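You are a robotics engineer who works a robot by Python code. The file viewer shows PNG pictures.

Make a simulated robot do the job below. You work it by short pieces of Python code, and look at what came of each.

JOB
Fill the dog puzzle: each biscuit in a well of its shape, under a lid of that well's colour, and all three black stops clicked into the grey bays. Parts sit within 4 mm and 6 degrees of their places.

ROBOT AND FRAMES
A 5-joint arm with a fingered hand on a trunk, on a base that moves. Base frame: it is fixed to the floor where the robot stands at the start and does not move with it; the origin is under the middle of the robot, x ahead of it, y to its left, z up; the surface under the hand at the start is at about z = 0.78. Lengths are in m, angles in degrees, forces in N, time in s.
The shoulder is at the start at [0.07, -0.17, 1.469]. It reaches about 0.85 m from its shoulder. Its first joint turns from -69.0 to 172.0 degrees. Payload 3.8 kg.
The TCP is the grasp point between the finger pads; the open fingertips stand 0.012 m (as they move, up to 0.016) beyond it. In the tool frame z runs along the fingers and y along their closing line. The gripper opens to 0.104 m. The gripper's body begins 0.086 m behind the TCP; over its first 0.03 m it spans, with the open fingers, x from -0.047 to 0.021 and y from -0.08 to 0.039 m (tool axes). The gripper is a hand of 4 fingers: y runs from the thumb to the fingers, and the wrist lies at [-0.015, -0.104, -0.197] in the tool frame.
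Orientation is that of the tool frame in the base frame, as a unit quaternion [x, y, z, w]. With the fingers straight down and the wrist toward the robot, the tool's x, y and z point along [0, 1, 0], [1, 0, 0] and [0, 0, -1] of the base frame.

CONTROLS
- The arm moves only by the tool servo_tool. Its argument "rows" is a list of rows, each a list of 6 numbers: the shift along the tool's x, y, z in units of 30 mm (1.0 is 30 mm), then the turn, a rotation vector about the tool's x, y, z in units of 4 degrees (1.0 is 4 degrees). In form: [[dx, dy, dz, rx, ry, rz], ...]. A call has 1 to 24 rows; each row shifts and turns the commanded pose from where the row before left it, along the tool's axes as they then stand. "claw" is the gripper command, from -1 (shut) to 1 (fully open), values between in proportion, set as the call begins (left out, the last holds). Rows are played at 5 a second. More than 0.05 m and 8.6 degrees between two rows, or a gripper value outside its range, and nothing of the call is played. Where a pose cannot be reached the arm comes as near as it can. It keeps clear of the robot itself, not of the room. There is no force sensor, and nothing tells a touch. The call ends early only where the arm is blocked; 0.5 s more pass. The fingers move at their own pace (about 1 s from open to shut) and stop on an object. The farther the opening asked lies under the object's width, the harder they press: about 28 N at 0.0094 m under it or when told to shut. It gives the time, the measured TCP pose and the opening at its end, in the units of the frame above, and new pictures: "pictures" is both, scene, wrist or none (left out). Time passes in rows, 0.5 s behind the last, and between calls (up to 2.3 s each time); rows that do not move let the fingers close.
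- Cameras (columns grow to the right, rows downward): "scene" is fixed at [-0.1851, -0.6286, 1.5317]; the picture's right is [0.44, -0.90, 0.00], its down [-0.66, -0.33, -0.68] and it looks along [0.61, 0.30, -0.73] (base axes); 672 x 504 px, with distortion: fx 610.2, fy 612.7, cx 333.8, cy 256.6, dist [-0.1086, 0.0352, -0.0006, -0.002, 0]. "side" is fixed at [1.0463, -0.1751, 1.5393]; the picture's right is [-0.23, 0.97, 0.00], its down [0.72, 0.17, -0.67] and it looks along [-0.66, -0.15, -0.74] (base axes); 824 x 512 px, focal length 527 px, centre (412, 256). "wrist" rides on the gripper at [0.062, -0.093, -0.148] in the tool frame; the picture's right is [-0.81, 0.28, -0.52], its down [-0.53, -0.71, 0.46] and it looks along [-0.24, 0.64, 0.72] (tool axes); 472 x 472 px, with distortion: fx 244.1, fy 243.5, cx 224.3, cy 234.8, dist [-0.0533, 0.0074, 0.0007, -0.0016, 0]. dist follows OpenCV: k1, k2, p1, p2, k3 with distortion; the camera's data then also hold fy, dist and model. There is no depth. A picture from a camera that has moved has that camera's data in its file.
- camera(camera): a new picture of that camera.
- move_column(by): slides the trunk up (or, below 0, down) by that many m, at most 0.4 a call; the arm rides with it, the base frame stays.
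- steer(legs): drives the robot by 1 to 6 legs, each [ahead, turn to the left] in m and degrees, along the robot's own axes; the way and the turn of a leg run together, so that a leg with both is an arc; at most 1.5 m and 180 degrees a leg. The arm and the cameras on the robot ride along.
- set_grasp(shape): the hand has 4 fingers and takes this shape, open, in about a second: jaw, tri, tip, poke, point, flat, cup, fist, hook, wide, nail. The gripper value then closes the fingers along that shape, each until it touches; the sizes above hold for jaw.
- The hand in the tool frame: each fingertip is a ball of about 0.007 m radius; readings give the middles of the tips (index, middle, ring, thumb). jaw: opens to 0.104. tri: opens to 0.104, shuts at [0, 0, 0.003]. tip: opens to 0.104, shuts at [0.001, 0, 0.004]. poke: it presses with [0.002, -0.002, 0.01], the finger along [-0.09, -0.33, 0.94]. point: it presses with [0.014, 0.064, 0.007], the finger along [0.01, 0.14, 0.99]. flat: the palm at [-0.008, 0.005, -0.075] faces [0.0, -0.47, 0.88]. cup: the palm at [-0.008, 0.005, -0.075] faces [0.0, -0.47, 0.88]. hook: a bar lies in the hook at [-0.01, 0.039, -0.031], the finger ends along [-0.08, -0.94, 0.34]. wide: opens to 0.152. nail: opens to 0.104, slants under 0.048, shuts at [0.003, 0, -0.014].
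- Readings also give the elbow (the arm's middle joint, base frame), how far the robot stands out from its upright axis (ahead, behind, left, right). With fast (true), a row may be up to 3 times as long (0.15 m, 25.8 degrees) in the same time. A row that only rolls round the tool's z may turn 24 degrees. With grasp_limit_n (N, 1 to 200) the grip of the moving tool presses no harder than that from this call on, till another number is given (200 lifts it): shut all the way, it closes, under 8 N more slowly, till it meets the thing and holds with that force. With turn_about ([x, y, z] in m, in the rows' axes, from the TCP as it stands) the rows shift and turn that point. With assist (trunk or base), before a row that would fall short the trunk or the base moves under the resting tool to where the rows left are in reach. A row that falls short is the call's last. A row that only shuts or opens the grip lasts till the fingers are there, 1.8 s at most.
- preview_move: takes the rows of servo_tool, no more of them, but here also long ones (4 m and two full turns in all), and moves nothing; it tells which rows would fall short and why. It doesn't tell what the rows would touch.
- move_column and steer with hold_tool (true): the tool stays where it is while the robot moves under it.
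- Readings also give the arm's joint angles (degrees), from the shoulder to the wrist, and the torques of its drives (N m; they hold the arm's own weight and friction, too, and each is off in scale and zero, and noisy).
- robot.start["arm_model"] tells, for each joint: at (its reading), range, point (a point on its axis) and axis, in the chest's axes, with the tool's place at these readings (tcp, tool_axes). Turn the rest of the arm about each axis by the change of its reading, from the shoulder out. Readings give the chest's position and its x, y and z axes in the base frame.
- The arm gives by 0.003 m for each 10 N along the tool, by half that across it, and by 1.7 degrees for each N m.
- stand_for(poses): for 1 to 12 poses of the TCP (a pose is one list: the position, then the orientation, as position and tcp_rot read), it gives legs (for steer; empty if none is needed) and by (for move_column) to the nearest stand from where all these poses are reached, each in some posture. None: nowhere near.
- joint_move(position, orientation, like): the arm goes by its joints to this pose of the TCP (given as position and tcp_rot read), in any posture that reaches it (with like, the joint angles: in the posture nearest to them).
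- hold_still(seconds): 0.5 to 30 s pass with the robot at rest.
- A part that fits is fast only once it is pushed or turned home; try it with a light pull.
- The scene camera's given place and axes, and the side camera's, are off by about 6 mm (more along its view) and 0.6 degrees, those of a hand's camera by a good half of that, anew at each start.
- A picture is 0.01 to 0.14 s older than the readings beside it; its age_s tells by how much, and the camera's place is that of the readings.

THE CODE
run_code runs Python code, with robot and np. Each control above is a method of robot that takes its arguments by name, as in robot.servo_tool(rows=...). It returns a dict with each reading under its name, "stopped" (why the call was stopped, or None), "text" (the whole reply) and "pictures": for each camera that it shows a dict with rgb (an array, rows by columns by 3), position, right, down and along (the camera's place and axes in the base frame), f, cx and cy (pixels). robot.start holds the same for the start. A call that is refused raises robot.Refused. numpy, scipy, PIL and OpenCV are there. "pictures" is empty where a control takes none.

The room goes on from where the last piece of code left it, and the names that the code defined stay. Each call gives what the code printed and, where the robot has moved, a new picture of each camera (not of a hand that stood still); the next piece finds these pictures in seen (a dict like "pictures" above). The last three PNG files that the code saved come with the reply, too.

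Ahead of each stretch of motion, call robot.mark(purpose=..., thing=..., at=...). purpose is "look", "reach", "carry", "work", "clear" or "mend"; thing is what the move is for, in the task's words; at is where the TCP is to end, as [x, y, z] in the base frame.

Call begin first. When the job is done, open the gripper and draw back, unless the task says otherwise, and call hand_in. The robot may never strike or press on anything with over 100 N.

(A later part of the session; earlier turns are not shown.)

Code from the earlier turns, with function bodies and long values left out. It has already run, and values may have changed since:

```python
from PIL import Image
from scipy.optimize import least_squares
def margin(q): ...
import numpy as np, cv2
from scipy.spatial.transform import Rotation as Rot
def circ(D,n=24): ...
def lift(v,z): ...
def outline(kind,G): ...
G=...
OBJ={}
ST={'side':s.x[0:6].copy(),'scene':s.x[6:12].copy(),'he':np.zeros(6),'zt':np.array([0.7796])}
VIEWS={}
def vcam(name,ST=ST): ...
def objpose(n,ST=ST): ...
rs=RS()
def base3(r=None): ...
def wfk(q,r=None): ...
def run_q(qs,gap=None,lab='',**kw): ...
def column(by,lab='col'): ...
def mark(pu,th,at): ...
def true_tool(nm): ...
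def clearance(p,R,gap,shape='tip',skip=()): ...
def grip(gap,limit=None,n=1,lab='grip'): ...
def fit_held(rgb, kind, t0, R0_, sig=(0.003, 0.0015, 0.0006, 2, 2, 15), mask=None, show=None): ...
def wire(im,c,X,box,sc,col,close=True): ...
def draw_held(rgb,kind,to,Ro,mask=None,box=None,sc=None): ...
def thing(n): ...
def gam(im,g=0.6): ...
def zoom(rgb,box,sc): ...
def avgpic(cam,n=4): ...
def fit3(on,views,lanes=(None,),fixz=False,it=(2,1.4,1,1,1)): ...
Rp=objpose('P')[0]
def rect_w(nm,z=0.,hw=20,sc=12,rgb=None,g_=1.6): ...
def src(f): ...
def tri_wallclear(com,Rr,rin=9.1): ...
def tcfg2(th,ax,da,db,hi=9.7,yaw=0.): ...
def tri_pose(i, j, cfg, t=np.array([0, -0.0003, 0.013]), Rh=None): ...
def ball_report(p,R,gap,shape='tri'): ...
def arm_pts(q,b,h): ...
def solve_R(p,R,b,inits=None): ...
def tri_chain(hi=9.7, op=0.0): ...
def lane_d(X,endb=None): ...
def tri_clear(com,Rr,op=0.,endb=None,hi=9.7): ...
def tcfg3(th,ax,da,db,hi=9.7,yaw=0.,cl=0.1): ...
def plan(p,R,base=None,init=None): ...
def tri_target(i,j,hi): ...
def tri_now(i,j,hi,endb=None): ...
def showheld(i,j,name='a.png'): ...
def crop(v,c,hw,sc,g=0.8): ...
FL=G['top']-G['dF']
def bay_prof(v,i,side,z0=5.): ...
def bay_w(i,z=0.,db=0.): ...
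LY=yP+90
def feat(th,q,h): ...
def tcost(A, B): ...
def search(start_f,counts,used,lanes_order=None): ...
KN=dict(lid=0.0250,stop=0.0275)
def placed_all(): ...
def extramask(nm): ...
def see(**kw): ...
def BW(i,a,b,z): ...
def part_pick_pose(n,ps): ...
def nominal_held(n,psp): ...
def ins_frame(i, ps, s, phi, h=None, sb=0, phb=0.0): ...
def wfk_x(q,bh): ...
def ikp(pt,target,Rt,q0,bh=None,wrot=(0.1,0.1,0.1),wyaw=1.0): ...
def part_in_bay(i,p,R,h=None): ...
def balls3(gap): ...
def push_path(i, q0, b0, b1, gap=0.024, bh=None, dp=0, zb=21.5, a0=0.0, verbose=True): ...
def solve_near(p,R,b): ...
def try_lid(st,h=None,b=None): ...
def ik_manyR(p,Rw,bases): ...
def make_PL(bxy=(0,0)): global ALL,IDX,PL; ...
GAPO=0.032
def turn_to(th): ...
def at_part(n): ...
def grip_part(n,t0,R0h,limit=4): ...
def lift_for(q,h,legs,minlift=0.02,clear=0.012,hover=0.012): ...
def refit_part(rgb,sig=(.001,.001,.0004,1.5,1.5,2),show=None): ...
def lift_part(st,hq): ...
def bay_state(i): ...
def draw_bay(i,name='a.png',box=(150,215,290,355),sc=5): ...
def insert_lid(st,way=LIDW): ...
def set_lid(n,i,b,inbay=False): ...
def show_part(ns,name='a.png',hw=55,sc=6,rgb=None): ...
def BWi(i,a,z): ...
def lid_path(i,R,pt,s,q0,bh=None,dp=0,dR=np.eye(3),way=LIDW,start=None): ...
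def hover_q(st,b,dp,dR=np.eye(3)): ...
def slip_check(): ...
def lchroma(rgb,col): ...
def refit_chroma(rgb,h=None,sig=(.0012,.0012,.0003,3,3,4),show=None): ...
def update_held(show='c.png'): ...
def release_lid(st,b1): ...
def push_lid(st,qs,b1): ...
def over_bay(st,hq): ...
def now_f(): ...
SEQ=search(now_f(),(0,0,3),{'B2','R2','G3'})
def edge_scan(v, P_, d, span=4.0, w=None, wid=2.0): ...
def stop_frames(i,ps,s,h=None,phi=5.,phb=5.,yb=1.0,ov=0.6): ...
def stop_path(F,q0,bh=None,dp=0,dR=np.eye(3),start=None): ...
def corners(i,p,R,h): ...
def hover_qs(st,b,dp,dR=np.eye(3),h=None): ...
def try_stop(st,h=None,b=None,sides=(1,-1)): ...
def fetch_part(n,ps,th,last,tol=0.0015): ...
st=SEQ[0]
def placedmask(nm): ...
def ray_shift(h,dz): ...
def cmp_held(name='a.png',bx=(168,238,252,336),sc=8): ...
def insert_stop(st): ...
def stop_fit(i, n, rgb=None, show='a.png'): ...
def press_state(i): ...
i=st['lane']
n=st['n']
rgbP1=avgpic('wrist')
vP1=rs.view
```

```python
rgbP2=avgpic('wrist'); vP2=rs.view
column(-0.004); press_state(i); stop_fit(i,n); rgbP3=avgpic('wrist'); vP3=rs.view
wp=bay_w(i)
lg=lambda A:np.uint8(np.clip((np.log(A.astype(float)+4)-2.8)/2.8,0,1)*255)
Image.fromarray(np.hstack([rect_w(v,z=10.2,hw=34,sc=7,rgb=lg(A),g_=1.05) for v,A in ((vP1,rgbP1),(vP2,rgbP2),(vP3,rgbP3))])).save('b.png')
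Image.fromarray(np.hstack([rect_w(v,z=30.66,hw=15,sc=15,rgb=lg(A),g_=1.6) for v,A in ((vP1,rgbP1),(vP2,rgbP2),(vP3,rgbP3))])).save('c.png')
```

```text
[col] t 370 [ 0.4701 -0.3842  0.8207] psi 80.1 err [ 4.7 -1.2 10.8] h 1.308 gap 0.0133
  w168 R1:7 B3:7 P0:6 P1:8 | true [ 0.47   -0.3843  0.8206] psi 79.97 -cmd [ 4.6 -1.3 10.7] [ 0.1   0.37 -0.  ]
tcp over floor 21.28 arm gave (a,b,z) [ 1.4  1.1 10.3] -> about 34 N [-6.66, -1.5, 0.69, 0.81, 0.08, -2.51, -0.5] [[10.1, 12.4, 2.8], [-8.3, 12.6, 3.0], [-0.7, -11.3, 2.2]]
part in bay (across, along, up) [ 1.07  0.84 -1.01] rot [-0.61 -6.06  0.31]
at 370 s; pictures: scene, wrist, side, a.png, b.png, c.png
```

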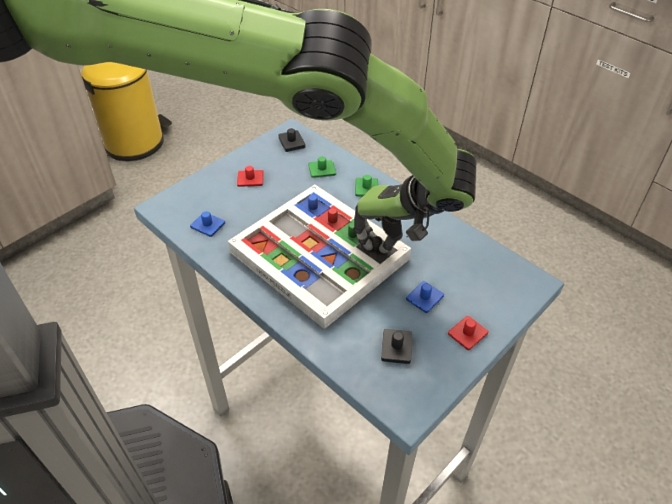

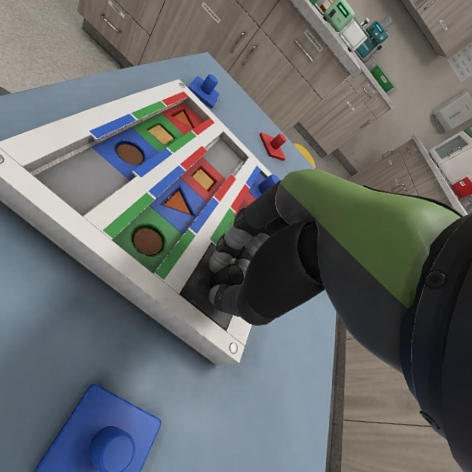

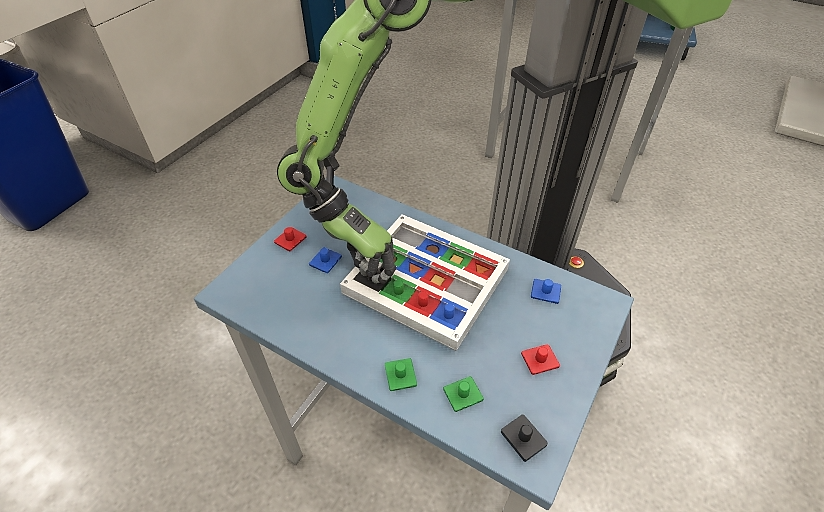

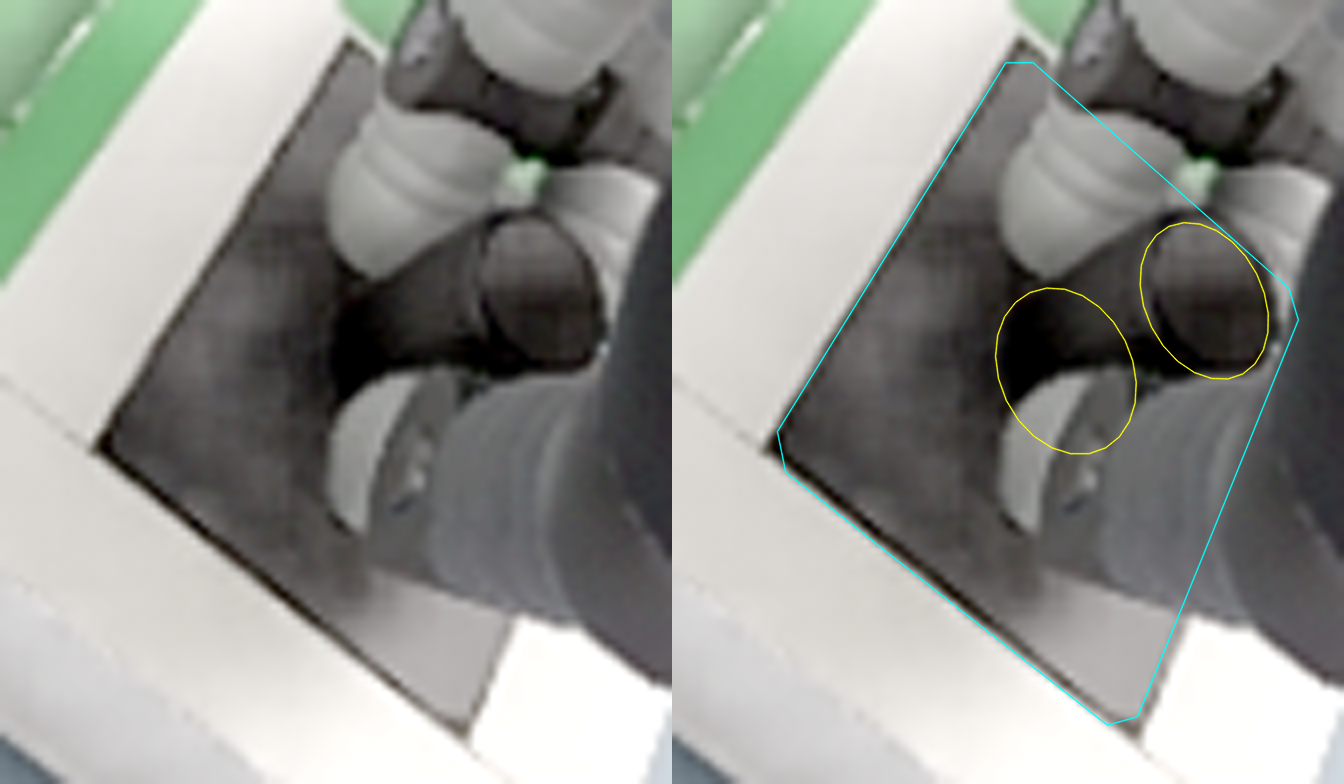

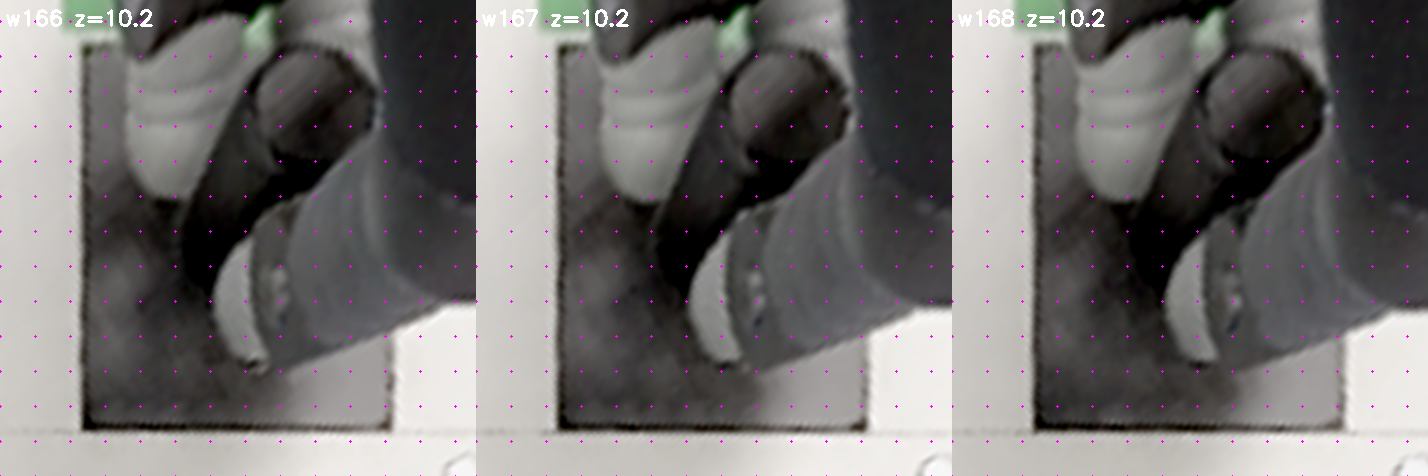

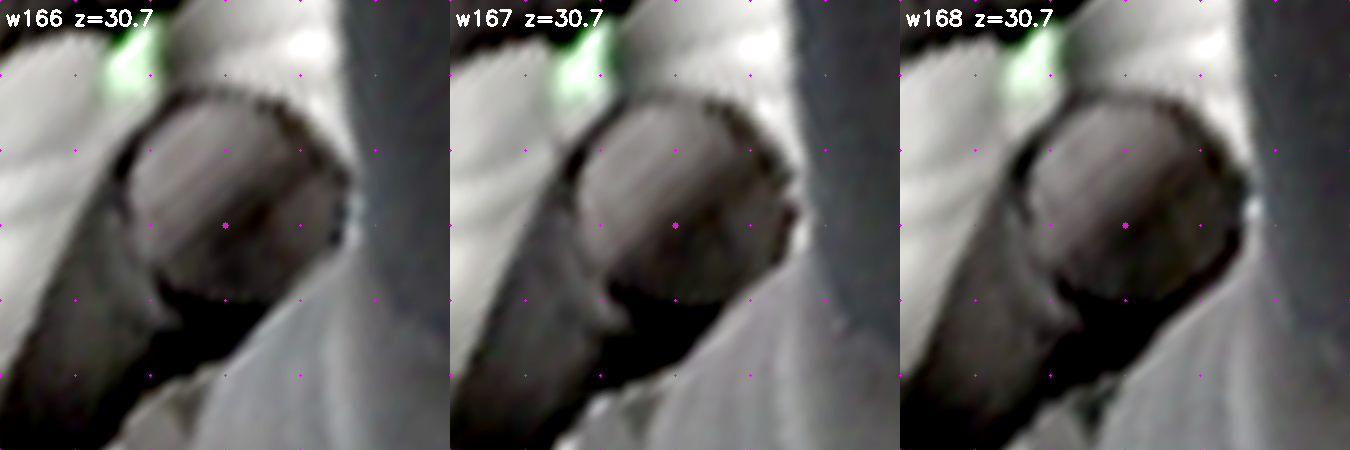

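```python
K2x=np.r_[part_pick_pose('K3',0)[:2]*0,0]
xK2=None
for lab,q,r in rs.log[::-1]:
    pass
# the stop's old place on the table, from the views before it was picked
OBJ['K2_t']=dict(kind='stop',gone=True); ST['K2_t']=np.array([0.5757,-0.3998,np.radians(SEQ[0]['psp']-SEQ[0]['ps']+LY)])
for _ in range(2):
    d,sd,k=fit3('K2_t',['w151','w158','w144','w149'],fixz=True); ST['K2_t'][:2]+=d[:2]/1000
print(ST['K2_t'],d)
wp=objpose('K2_t')[1]; ims=[]
for z in (30.66,31.8):
    ims.append(np.hstack([rect_w(v,z=z,hw=15,sc=12,rgb=lg(VIEWS[v]['cam'].rgb),g_=1.3) for v in ('w151','w158','w149','w134')]))
Image.fromarray(np.vstack(ims)).save('a.png')
for v in ('w151','w158','w149','w134'): d=Rp.T@(wp+[0,0,0.031]-vcam(v).p); print(v,np.round(d[:2]/-d[2],2))
d=Rp.T@(bay_w(2,0.031)-vcam(vP3).p); print('now',np.round(d[:2]/-d[2],2))
```

```text
[ 0.5756 -0.4001 -0.4401] [-0. -0. -0.]
w151 [0.96 0.34]
w158 [1.08 0.22]
w149 [0.86 0.7 ]
w134 [0.72 1.46]
now [0.48 0.84]
at 370 s; pictures: a.png
```

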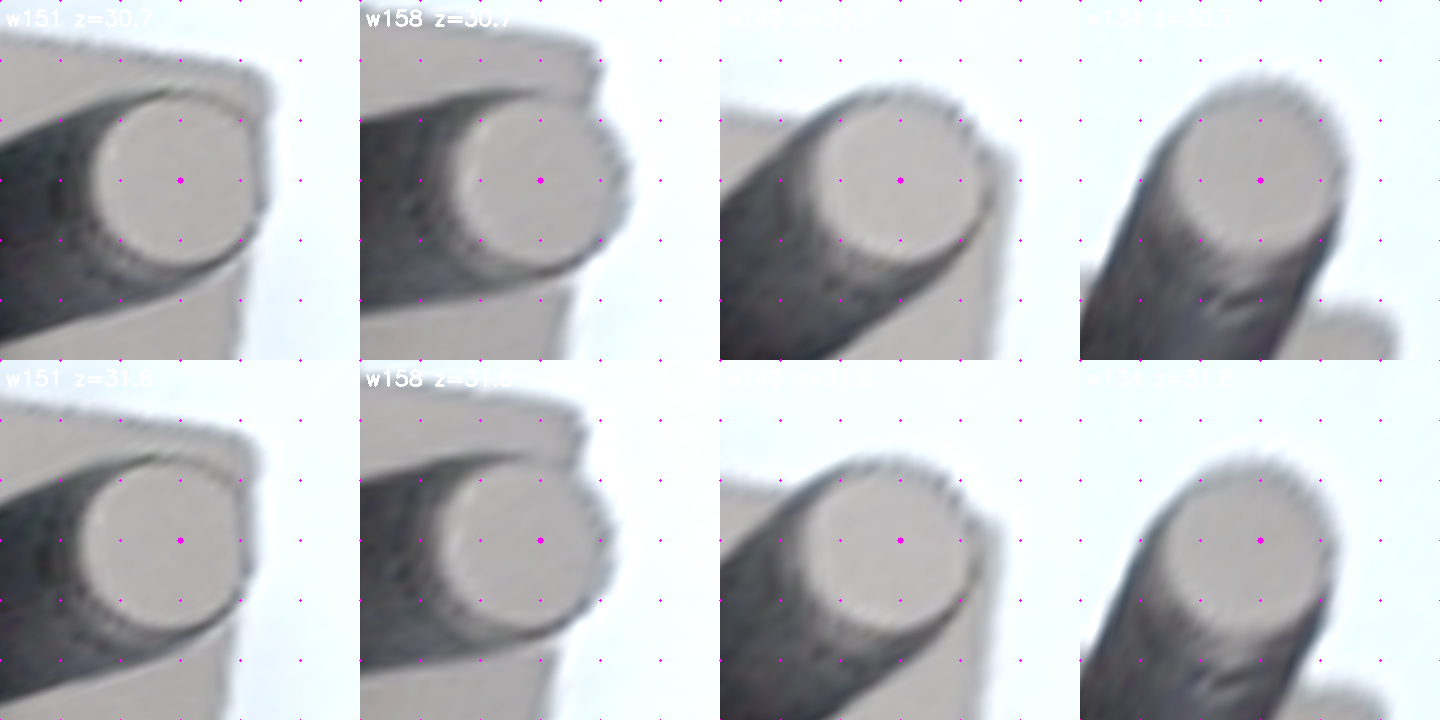

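```python
column(0.014); press_state(i); stop_fit(i,n); rgbP4=avgpic('wrist'); vP4=rs.view; wp=bay_w(i)
Image.fromarray(np.vstack([np.hstack([rect_w(v,z=10.2,hw=34,sc=7,rgb=lg(A),g_=1.05) for v,A in ((vP3,rgbP3),(vP4,rgbP4))]),np.hstack([rect_w(v,z=30.66,hw=17,sc=14,rgb=lg(A),g_=1.6) for v,A in ((vP3,rgbP3),(vP4,rgbP4))])])).save('b.png')
```

```text
[col] t 371 [ 0.4706 -0.3839  0.8221] psi 80.1 err [ 5.  -1.  -1.8] h 1.322 gap 0.0114
  w169 R1:6 B3:7 P0:6 P1:8 | true [ 0.4698 -0.385   0.8228] psi 79.90 -cmd [ 4.3 -2.  -1.1] [-0.01  0.04 -0.09]
tcp over floor 23.48 arm gave (a,b,z) [ 1.4  0.2 -1.5] -> about -5 N [-6.36, 4.31, 0.57, -1.35, 0.1, 1.12, 0.18] [[8.5, 12.9, 4.2], [-8.7, 14.0, 3.6], [0.0, -11.2, 1.9]]
part in bay (across, along, up) [1.26 0.1  1.2 ] rot [-0.62 -6.41  0.23]
at 372 s; pictures: scene, wrist, side, a.png, b.png
```

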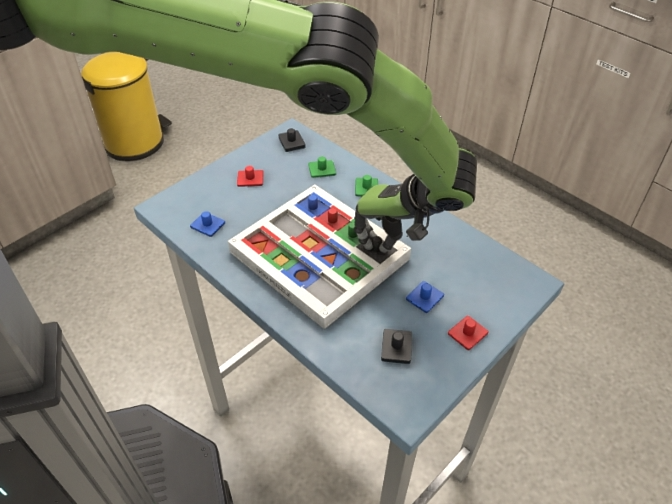

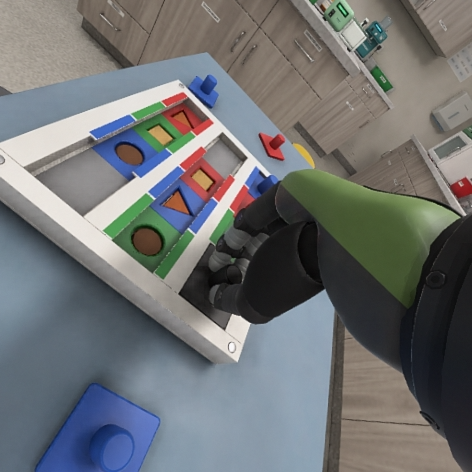

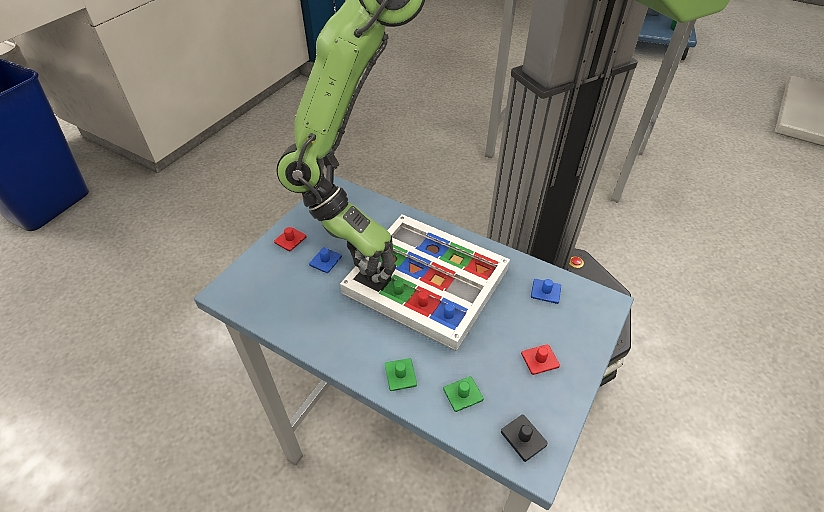

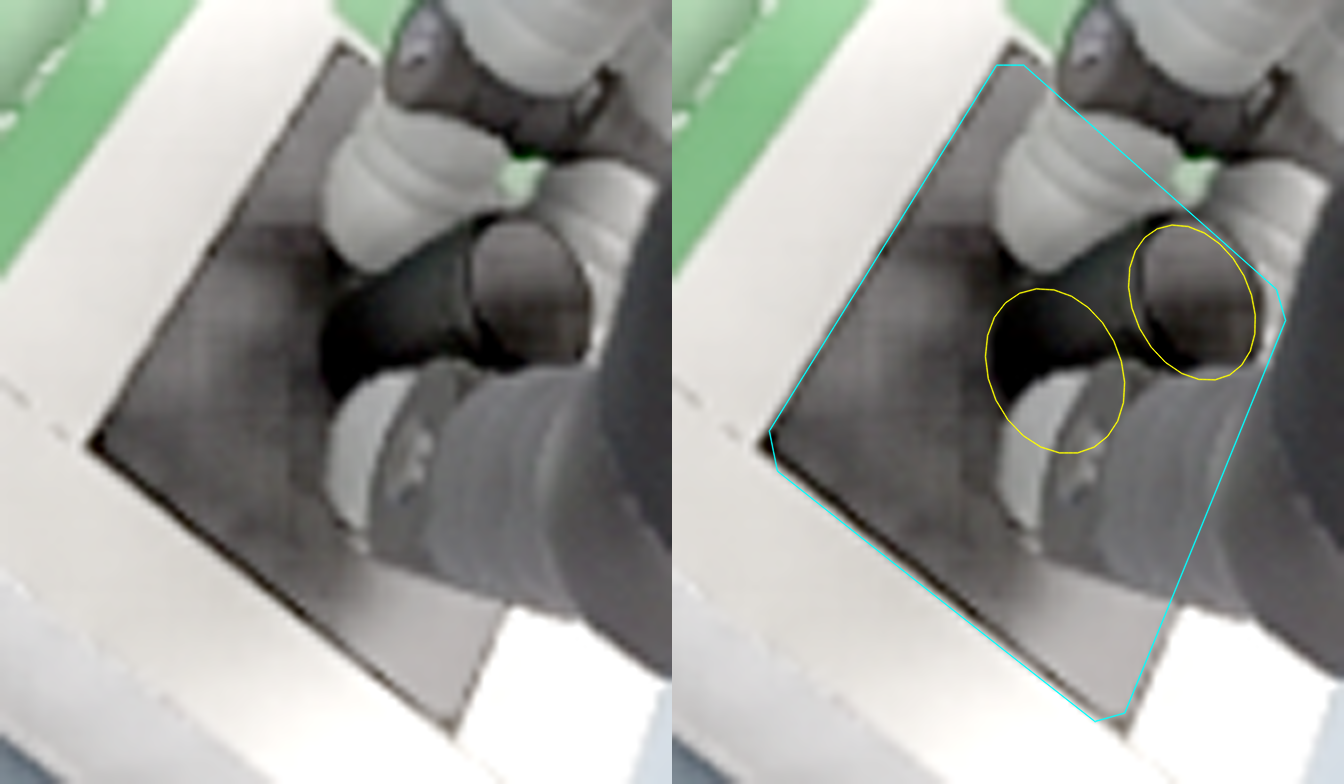

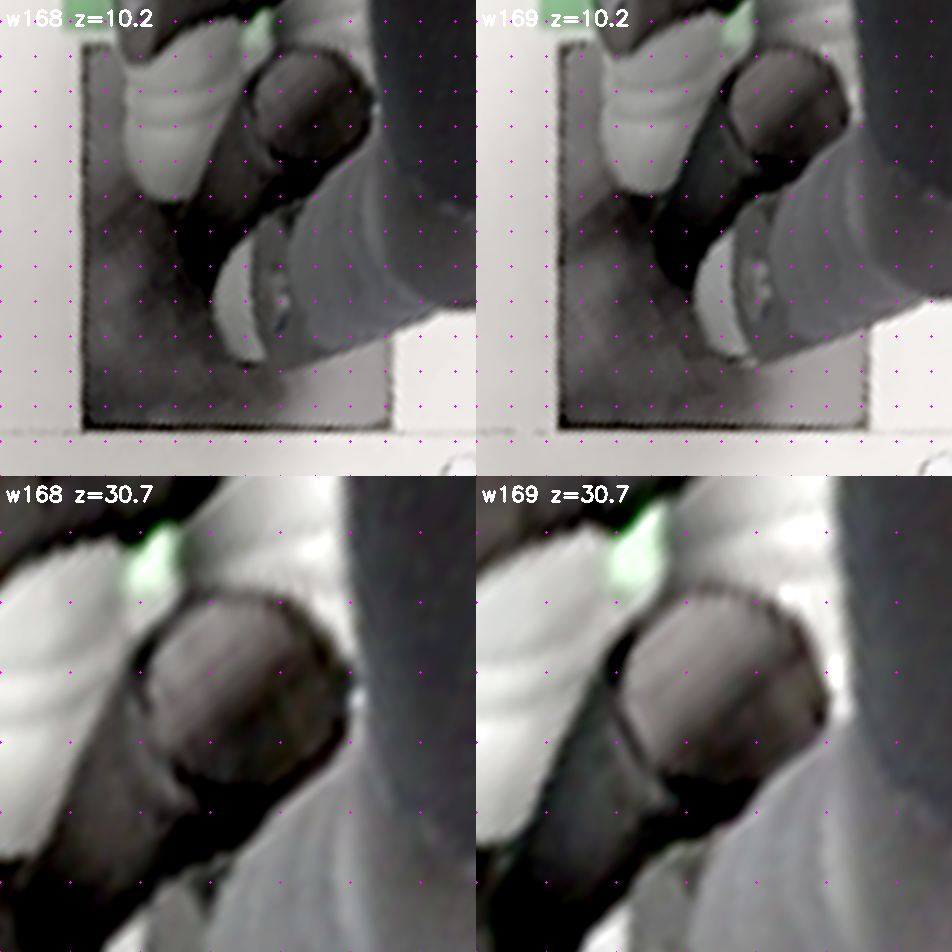

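```python
import inspect
print(GAPO, rs.r['finger_gap'])
pT,RT=true_tool(rs.view)
print(clearance(pT,RT,GAPO,'tri',skip=['K2']))
mark('clear',thing('K2'),pT+[0,0,0.03])
grip(GAPO,None,n=1,lab='release')
rs.held=None; OBJ['K2'].update(gone=False,dz=FL); 
if 'K2' not in rs.placed[2]: rs.placed[2].append('K2')
see(); print(rs.dp); stop_fit(2,'K2')
```

```text
0.032 0.0107
[(1.9, 'P'), (10.6, 'G3')]
[release] t 373 [ 0.4698 -0.3852  0.8226] psi 80.2 err [ 4.4 -2.2 -1.3] h 1.322 gap 0.0326
[0.0076, 0.0229, 0.0038] [-0.0081, 0.0231, 0.0039] [0.0003, -0.0238, 0.0029]
  w170 R1:8 B3:8 P0:8 P1:8 | true [ 0.4685 -0.3844  0.8234] psi 80.01 -cmd [ 3.1 -1.4 -0.5] [ 0.02 -0.23  0.02]
[ 0.0031 -0.0014 -0.0005]
at 373 s; pictures: scene, wrist, side, a.png
```

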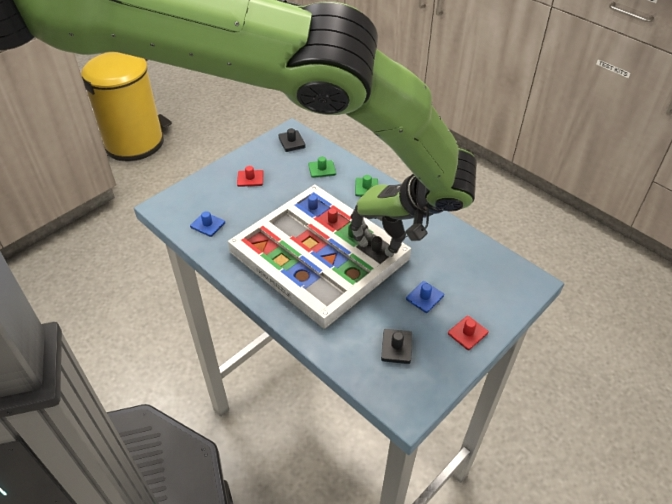

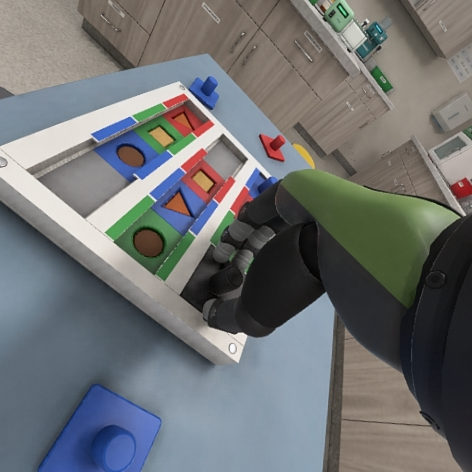

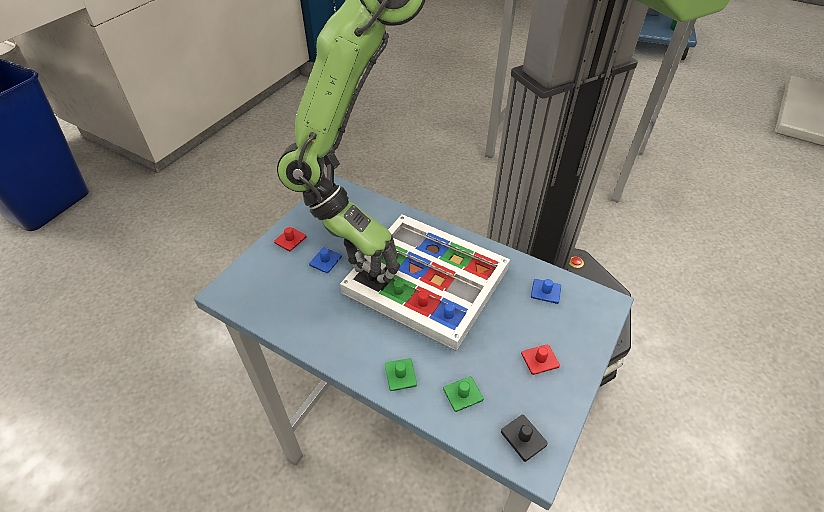

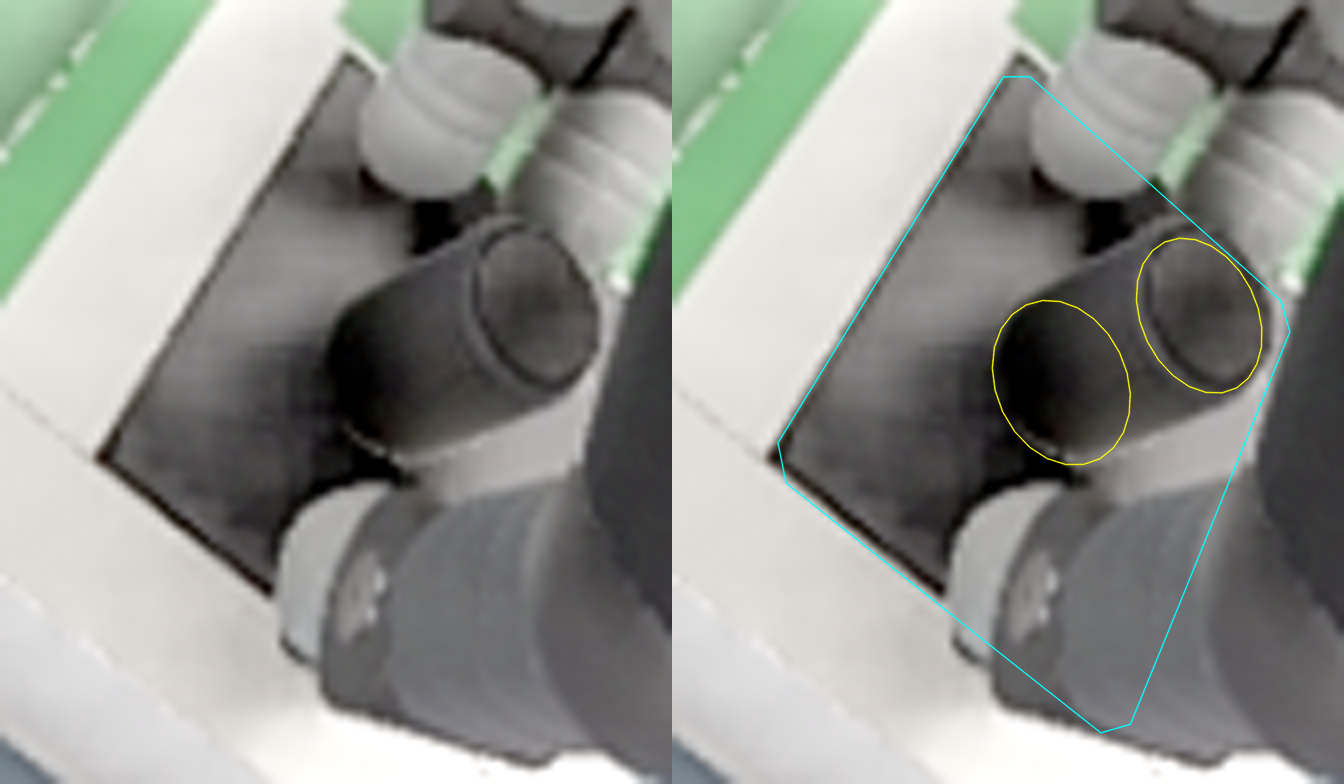

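```python
rs.dp0=rs.dpf.copy(); st=SEQ[1]; print(st)
try_lid(st)
t0,R0h=fetch_part(st['n'],st['psp'],st['thp'],thing('K2'),tol=0.0015)
```

```text
{'n': 'G1', 'lane': 1, 'thp': np.float64(42.5), 'psp': np.float64(89.46509566490633), 'th': np.float64(42.5), 'ps': np.int64(35), 's': 1}
side 1 h 1.389 margin 5.4 [[-1.6, 10.2, -0.1], [0.0, 8.0, 0.0], [0.3, 7.6, 0.0], [1.0, 6.3, 0.1]]
push with index ball z 21.7..21.9, over top >2.5, others >1.1, lean <6.7, margin 5.1, xy err 0.10
side -1 h 1.511 margin 30.7 [[-0.0, -7.6, 0.0], [0.0, -8.3, -0.0], [0.0, -8.0, -0.0], [0.0, -8.4, -0.0]]
push with index ball z 21.5..21.9, over top >2.5, others >0.8, lean <14.4, margin 32.5, xy err 0.13
G1 clearance [(41.0, 'G2'), (48.5, 'K1')]
[col] t 374 [ 0.4676 -0.3846  0.8471] psi 80.2 err [ 2.2 -1.6 -1.8] h 1.347 gap 0.0326
[swing] t 377 [ 0.644  -0.19    0.9718] psi 89.8 err [ 1.4 -2.8 -2.1] h 1.347 gap 0.0326
  w171 K1:7 G1:6 G2:7 R1:6 B1:6 | true [ 0.644  -0.1911  0.9745] psi 89.74 -cmd [ 1.5 -3.9  0.6] [ 0.07 -0.38  0.27]
part check (array([-0.03, -0.09, -0.  ]), array([0.16, 0.14, 0.  ]), 1)
correction mm [1.43 2.01] deg -0.27
[centre] t 378 [ 0.6458 -0.1871  0.9761] psi 89.2 err [ 1.8 -1.9 -0.3] h 1.347 gap 0.0326
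[col] t 380 [ 0.6481 -0.1876  0.8048] psi 89.2 err [ 4.1 -2.4 -1.6] h 1.177 gap 0.0326
  w172 G1:7 G2:8 R1:6 B1:7 P2:6 | true [ 0.6467 -0.1879  0.8069] psi 89.15 -cmd [ 2.7 -2.8  0.5] [-0.33 -0.23 -0.04]
part in tool [ 1.2  0.5 25. ] 0.0326
at 380 s; pictures: scene, wrist, side, a.png
```

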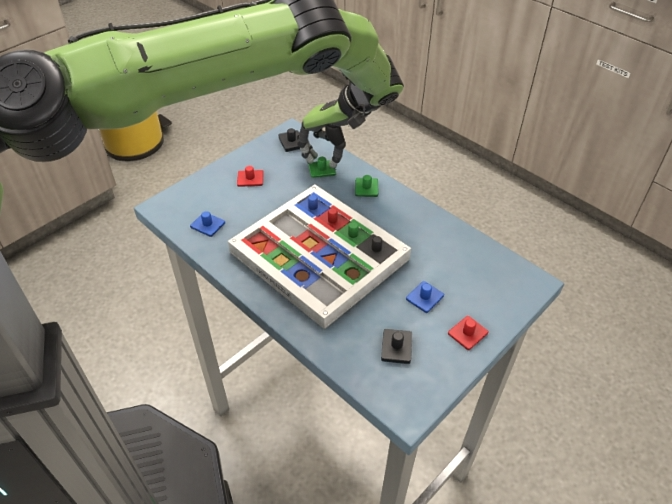

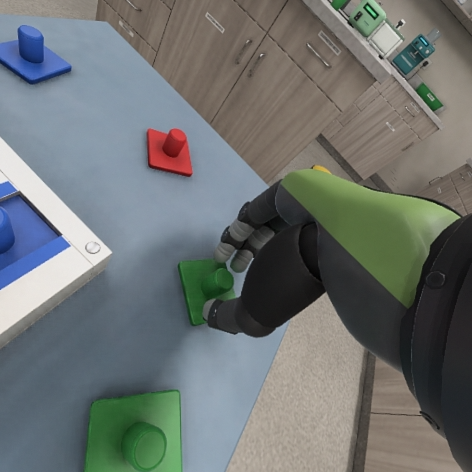

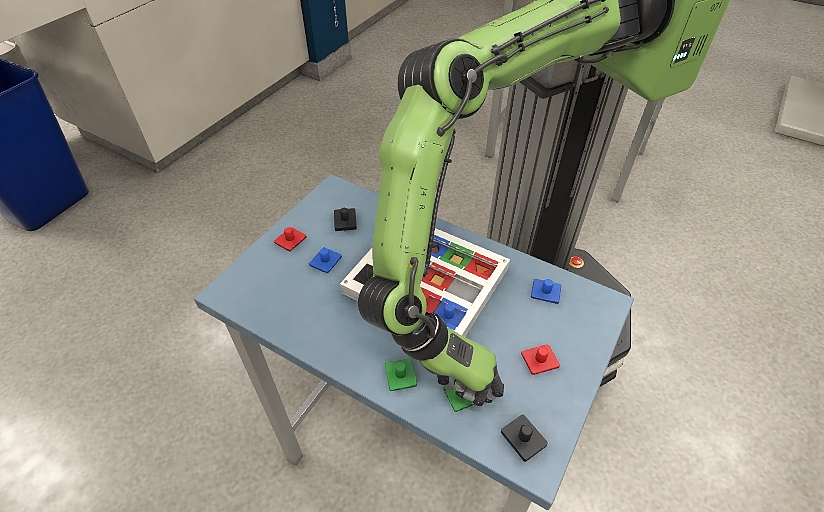

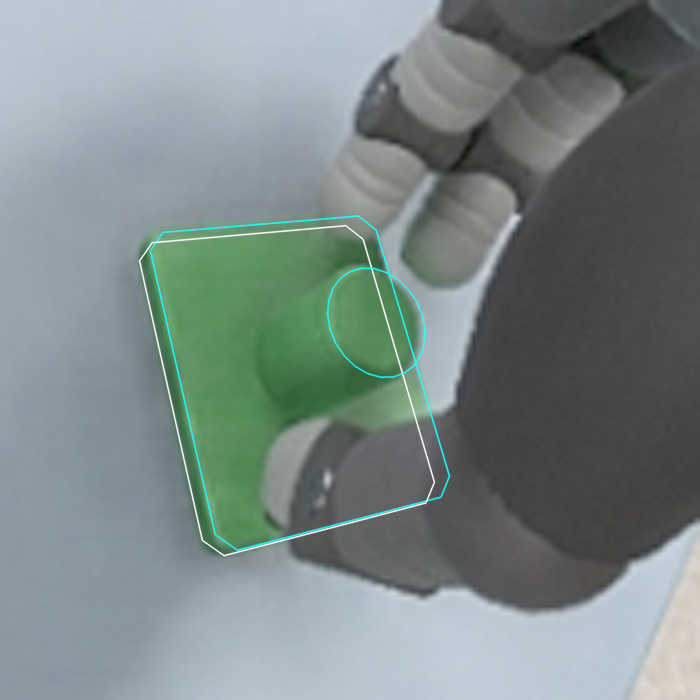

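```python
print(KN)
grip_part(st['n'],t0,R0h); try_lid(st,rs.held,base3())
```

```text
{'lid': 0.025, 'stop': 0.0228}
[grip] t 382 [ 0.646  -0.1878  0.8053] psi 89.2 err [ 2.  -2.6 -1.1] h 1.177 gap 0.0117
[0.0088, 0.0108, 0.0035] [-0.008, 0.0104, 0.004] [0.0005, -0.0158, 0.0028]
held lid t mm [ 0.03  2.15 25.19] change [-0.01  0.67  0.24] [-0.36  0.05 -3.05] sd [0.24 0.26 0.28] [0.41 0.41 0.28] rms 6.8
side 1 h 1.389 margin 5.0 [[-1.7, 10.0, -0.1], [0.0, 8.0, 0.0], [0.3, 7.6, 0.0], [1.0, 6.4, 0.1]]
push with index ball z 21.6..21.9, over top >2.5, others >0.7, lean <6.9, margin 5.1, xy err 0.14
side -1 h 1.529 margin 34.3 [[-0.0, -7.7, 0.0], [0.0, -8.2, -0.0], [-0.0, -8.0, 0.0], [-0.0, -8.4, -0.0]]
push with index ball z 21.5..21.9, over top >2.5, others >0.5, lean <16.7, margin 36.8, xy err 0.16
at 382 s; pictures: scene, wrist, side, a.png
```

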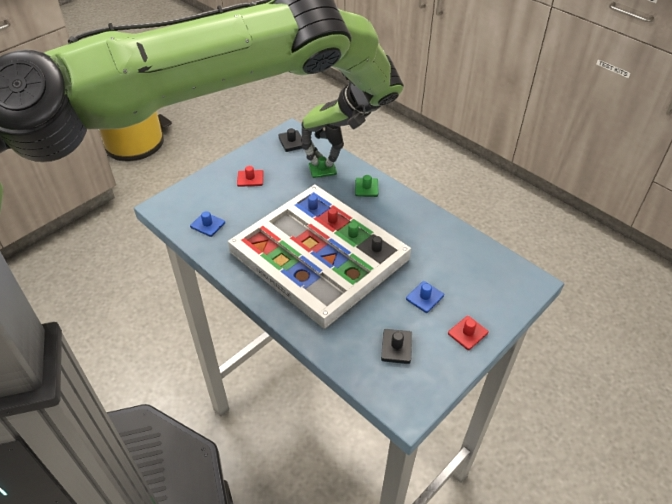

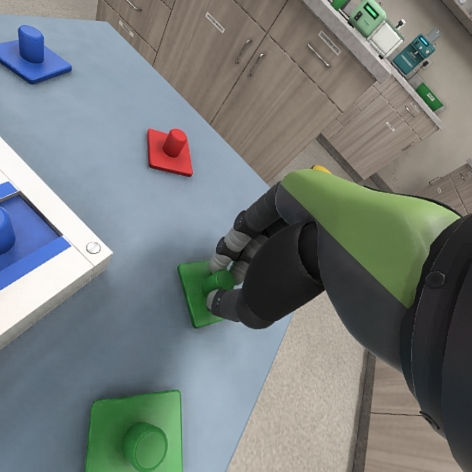

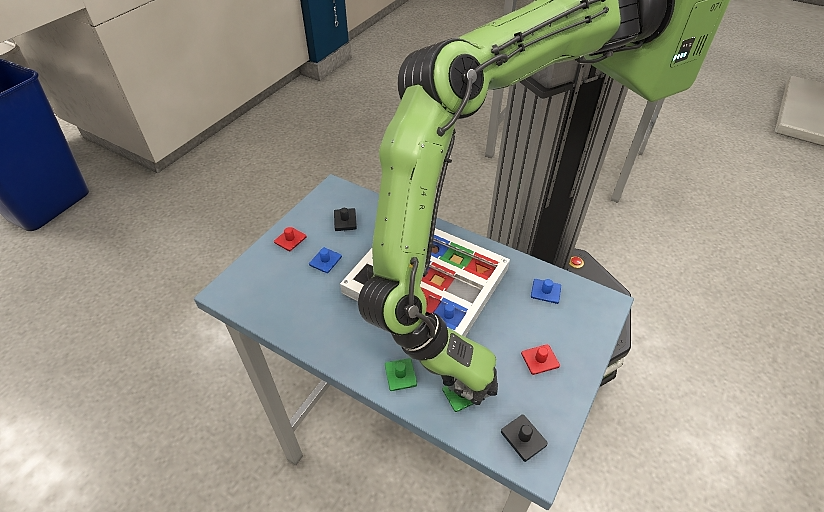

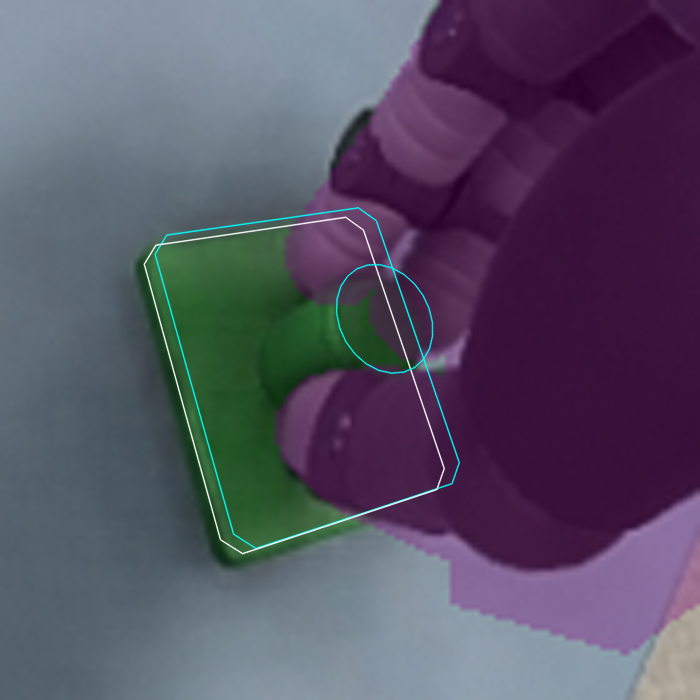

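```python
ok=lift_part(st,hover_q); print(ok)
```

```text
[col] t 385 [ 0.6469 -0.1881  1.0283] psi 89.2 err [ 2.9 -2.9 -2.1] h 1.401 gap 0.0114
held lid t mm [ 0.77 -0.51 24.87] change [ 0.79 -2.3  -0.35] [ 1.   -0.14  0.14] sd [0.27 0.28 0.31] [0.75 0.68 0.25] rms 9.7
False
at 385 s; pictures: scene, wrist, side, b.png
```

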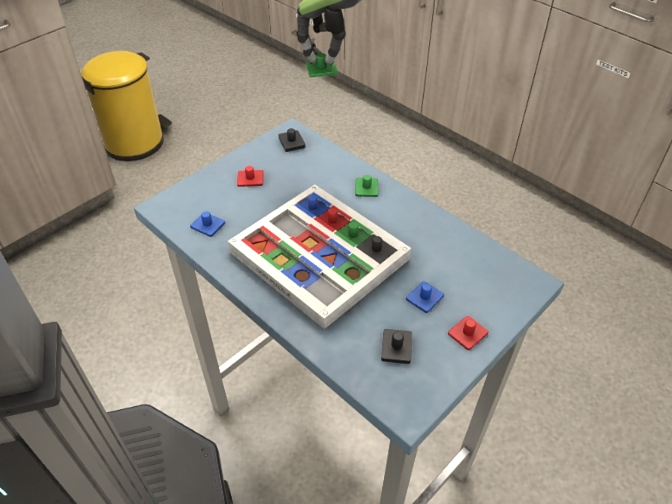

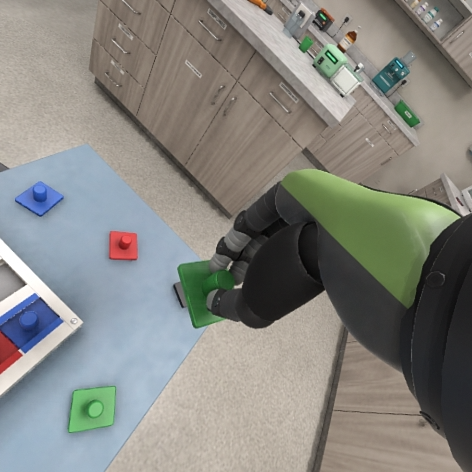

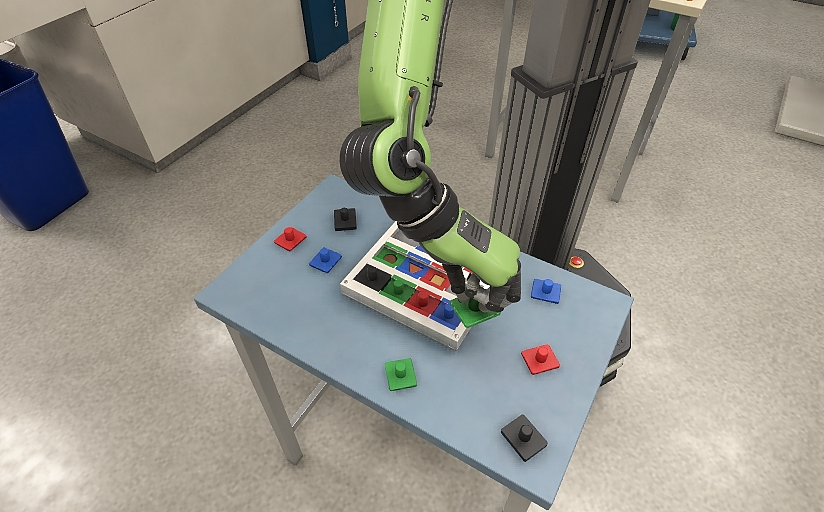

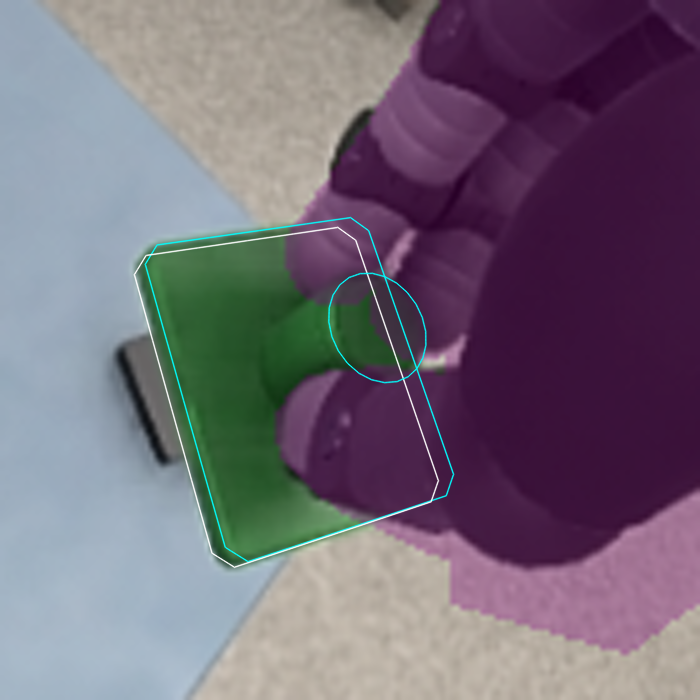

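```python
h=rs.held
R0h_=h['R']
h['t'],h['R']=fit_held(rs.rgb_l,'lid',np.r_[h['t'][:2],0.025],h['R'],(.002,.002,.0003,1,1,5),show='a.png')
print(refit_chroma(rs.rgb_l,show='b.png'))
print(fit_held(rs.rgb_g,'lid',np.r_[h['t'][:2],0.025],h['R'],(.002,.002,.0003,1,1,5))[0], h['R'])
try_lid(st,rs.held,base3())
```

```text
held lid t mm [ 1.07 -0.86 24.77] change [ 0.54 -0.49 -0.24] [-0.4  -0.65  0.14] sd [0.28 0.27 0.26] [0.67 0.64 0.28] rms 9.8
held lid t mm [ 0.41 -0.44 24.62] change [-1.08  1.2  -0.08] [2.2  1.12 0.59] sd [0.23 0.21 0.25] [0.5  0.5  0.18] rms 8.0
(array([ 0.0004, -0.0004,  0.0246]), array([[ 0.6383,  0.7698, -0.0048],
       [ 0.7694, -0.6377,  0.0355],
       [ 0.0242, -0.0263, -0.9994]]))
held lid t mm [ 0.4  -0.6  24.94] change [-0.52  0.14 -0.07] [-0.32 -0.45  0.15] sd [0.26 0.27 0.29] [0.71 0.7  0.34] rms 6.5
[ 0.0004 -0.0006  0.0249] [[ 0.6458  0.7633  0.0148]
 [ 0.7635 -0.6459 -0.0029]
 [ 0.0073  0.0132 -0.9999]]
side 1 h 1.387 margin 5.5 [[-1.6, 10.1, -0.1], [0.0, 8.0, 0.0], [0.3, 7.6, 0.0], [1.0, 6.4, 0.1]]
push with index ball z 21.7..22.1, over top >2.5, others >0.8, lean <7.2, margin 4.8, xy err 0.14
side -1 h 1.519 margin 32.8 [[-0.0, -7.6, 0.0], [0.0, -8.2, -0.0], [0.0, -8.0, -0.0], [0.0, -8.4, -0.0]]
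push with index ball z 21.5..22.0, over top >2.5, others >0.3, lean <15.5, margin 34.5, xy err 0.19
at 385 s; pictures: a.png, b.png
```

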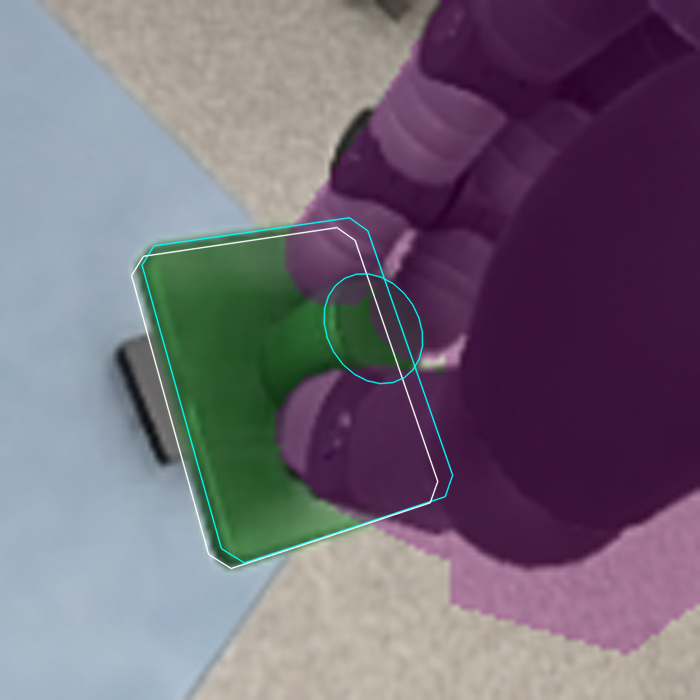

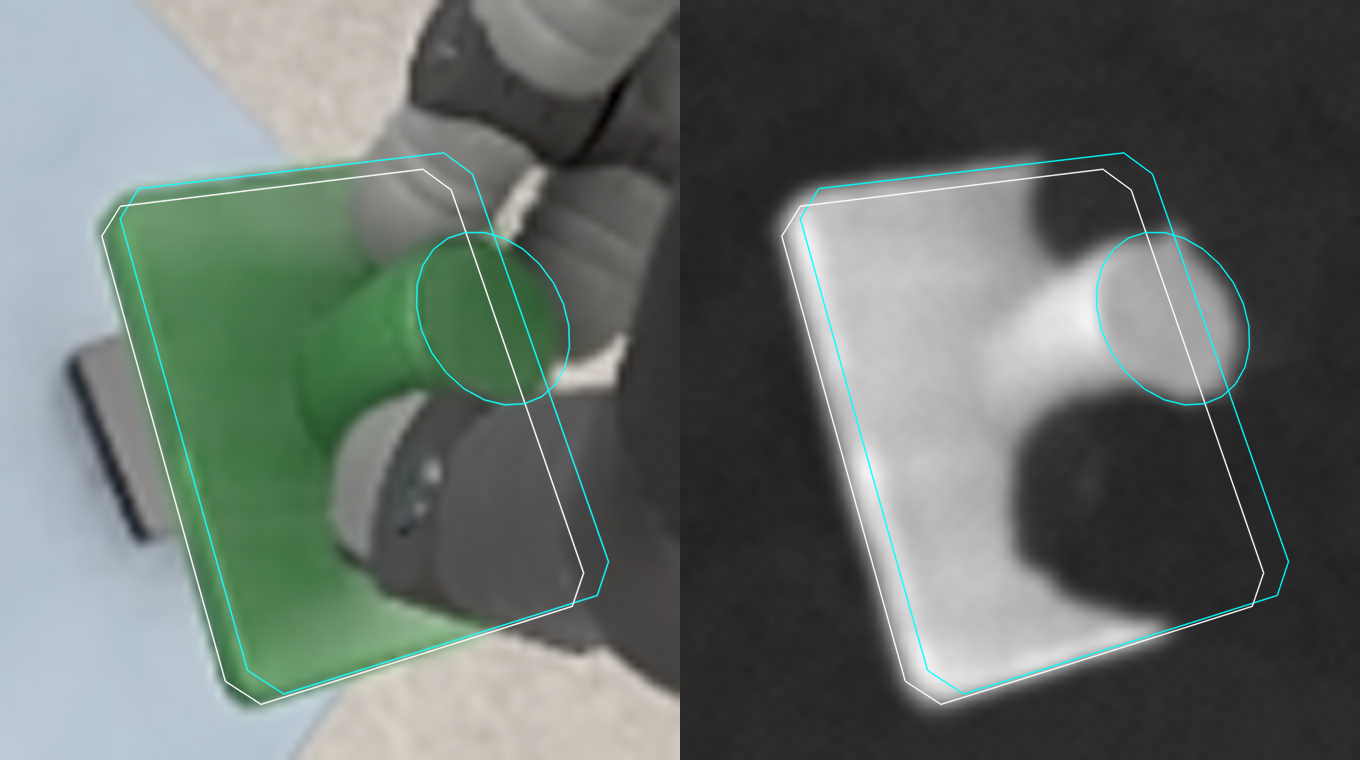

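```python
def knob_from_tips():
    T=np.array(rs.r['fingertips'])[[0,1,3],:2]
    x=least_squares(lambda x:np.linalg.norm(T-x[:2],axis=1)-x[2],[0,0,0.015]).x; return x
print(knob_from_tips()*1000)
tg,Rg=fit_held(rs.rgb_g,'lid',np.r_[knob_from_tips()[:2],t0[2]],R0h,(.001,.001,.0003,.5,.5,5))
h=rs.held; hh=dict(h,t=tg,R=Rg)
ta,Ra=refit_chroma(rs.rgb_g,hh); tb,Rb=refit_chroma(rs.rgb_l,hh)
print('moved',np.round((tb-ta)*1000,2),np.round(np.degrees(Rot.from_matrix(Rb@Ra.T).as_rotvec()),2))
h['t']=tg+tb-ta; h['R']=Rb@Ra.T@Rg; print(h)
Image.fromarray(gam(draw_held(rs.rgb_l,'lid',h['t'],h['R'],box=(165,240,250,335),sc=8),0.7)).save('b.png')
```

```text
[ 0.6824 -1.262  14.5391]
held lid t mm [ 0.52 -0.75 24.88] change [ 0.    0.54 -0.08] [-0.02 -0.29 -2.8 ] sd [0.24 0.24 0.28] [0.44 0.43 0.31] rms 6.5
held lid t mm [ 0.46 -0.46 24.59] change [ 0.27  0.69 -0.28] [ 1.1  -0.93  0.52] sd [0.24 0.22 0.24] [0.5  0.5  0.19] rms 7.8
held lid t mm [ 0.33 -0.38 24.74] change [-0.5   1.23 -0.07] [2.39 0.81 0.54] sd [0.23 0.22 0.24] [0.5  0.49 0.18] rms 8.0
moved [-0.13  0.08  0.16] [1.27 1.75 0.05]
{'kind': 'lid', 't': array([ 0.0004, -0.0007,  0.025 ]), 'R': array([[ 0.6454,  0.7635, -0.0234],
       [ 0.7638, -0.6452,  0.0146],
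       [-0.004 , -0.0273, -0.9996]]), 'n': 'G1'}
at 385 s; pictures: b.png
```

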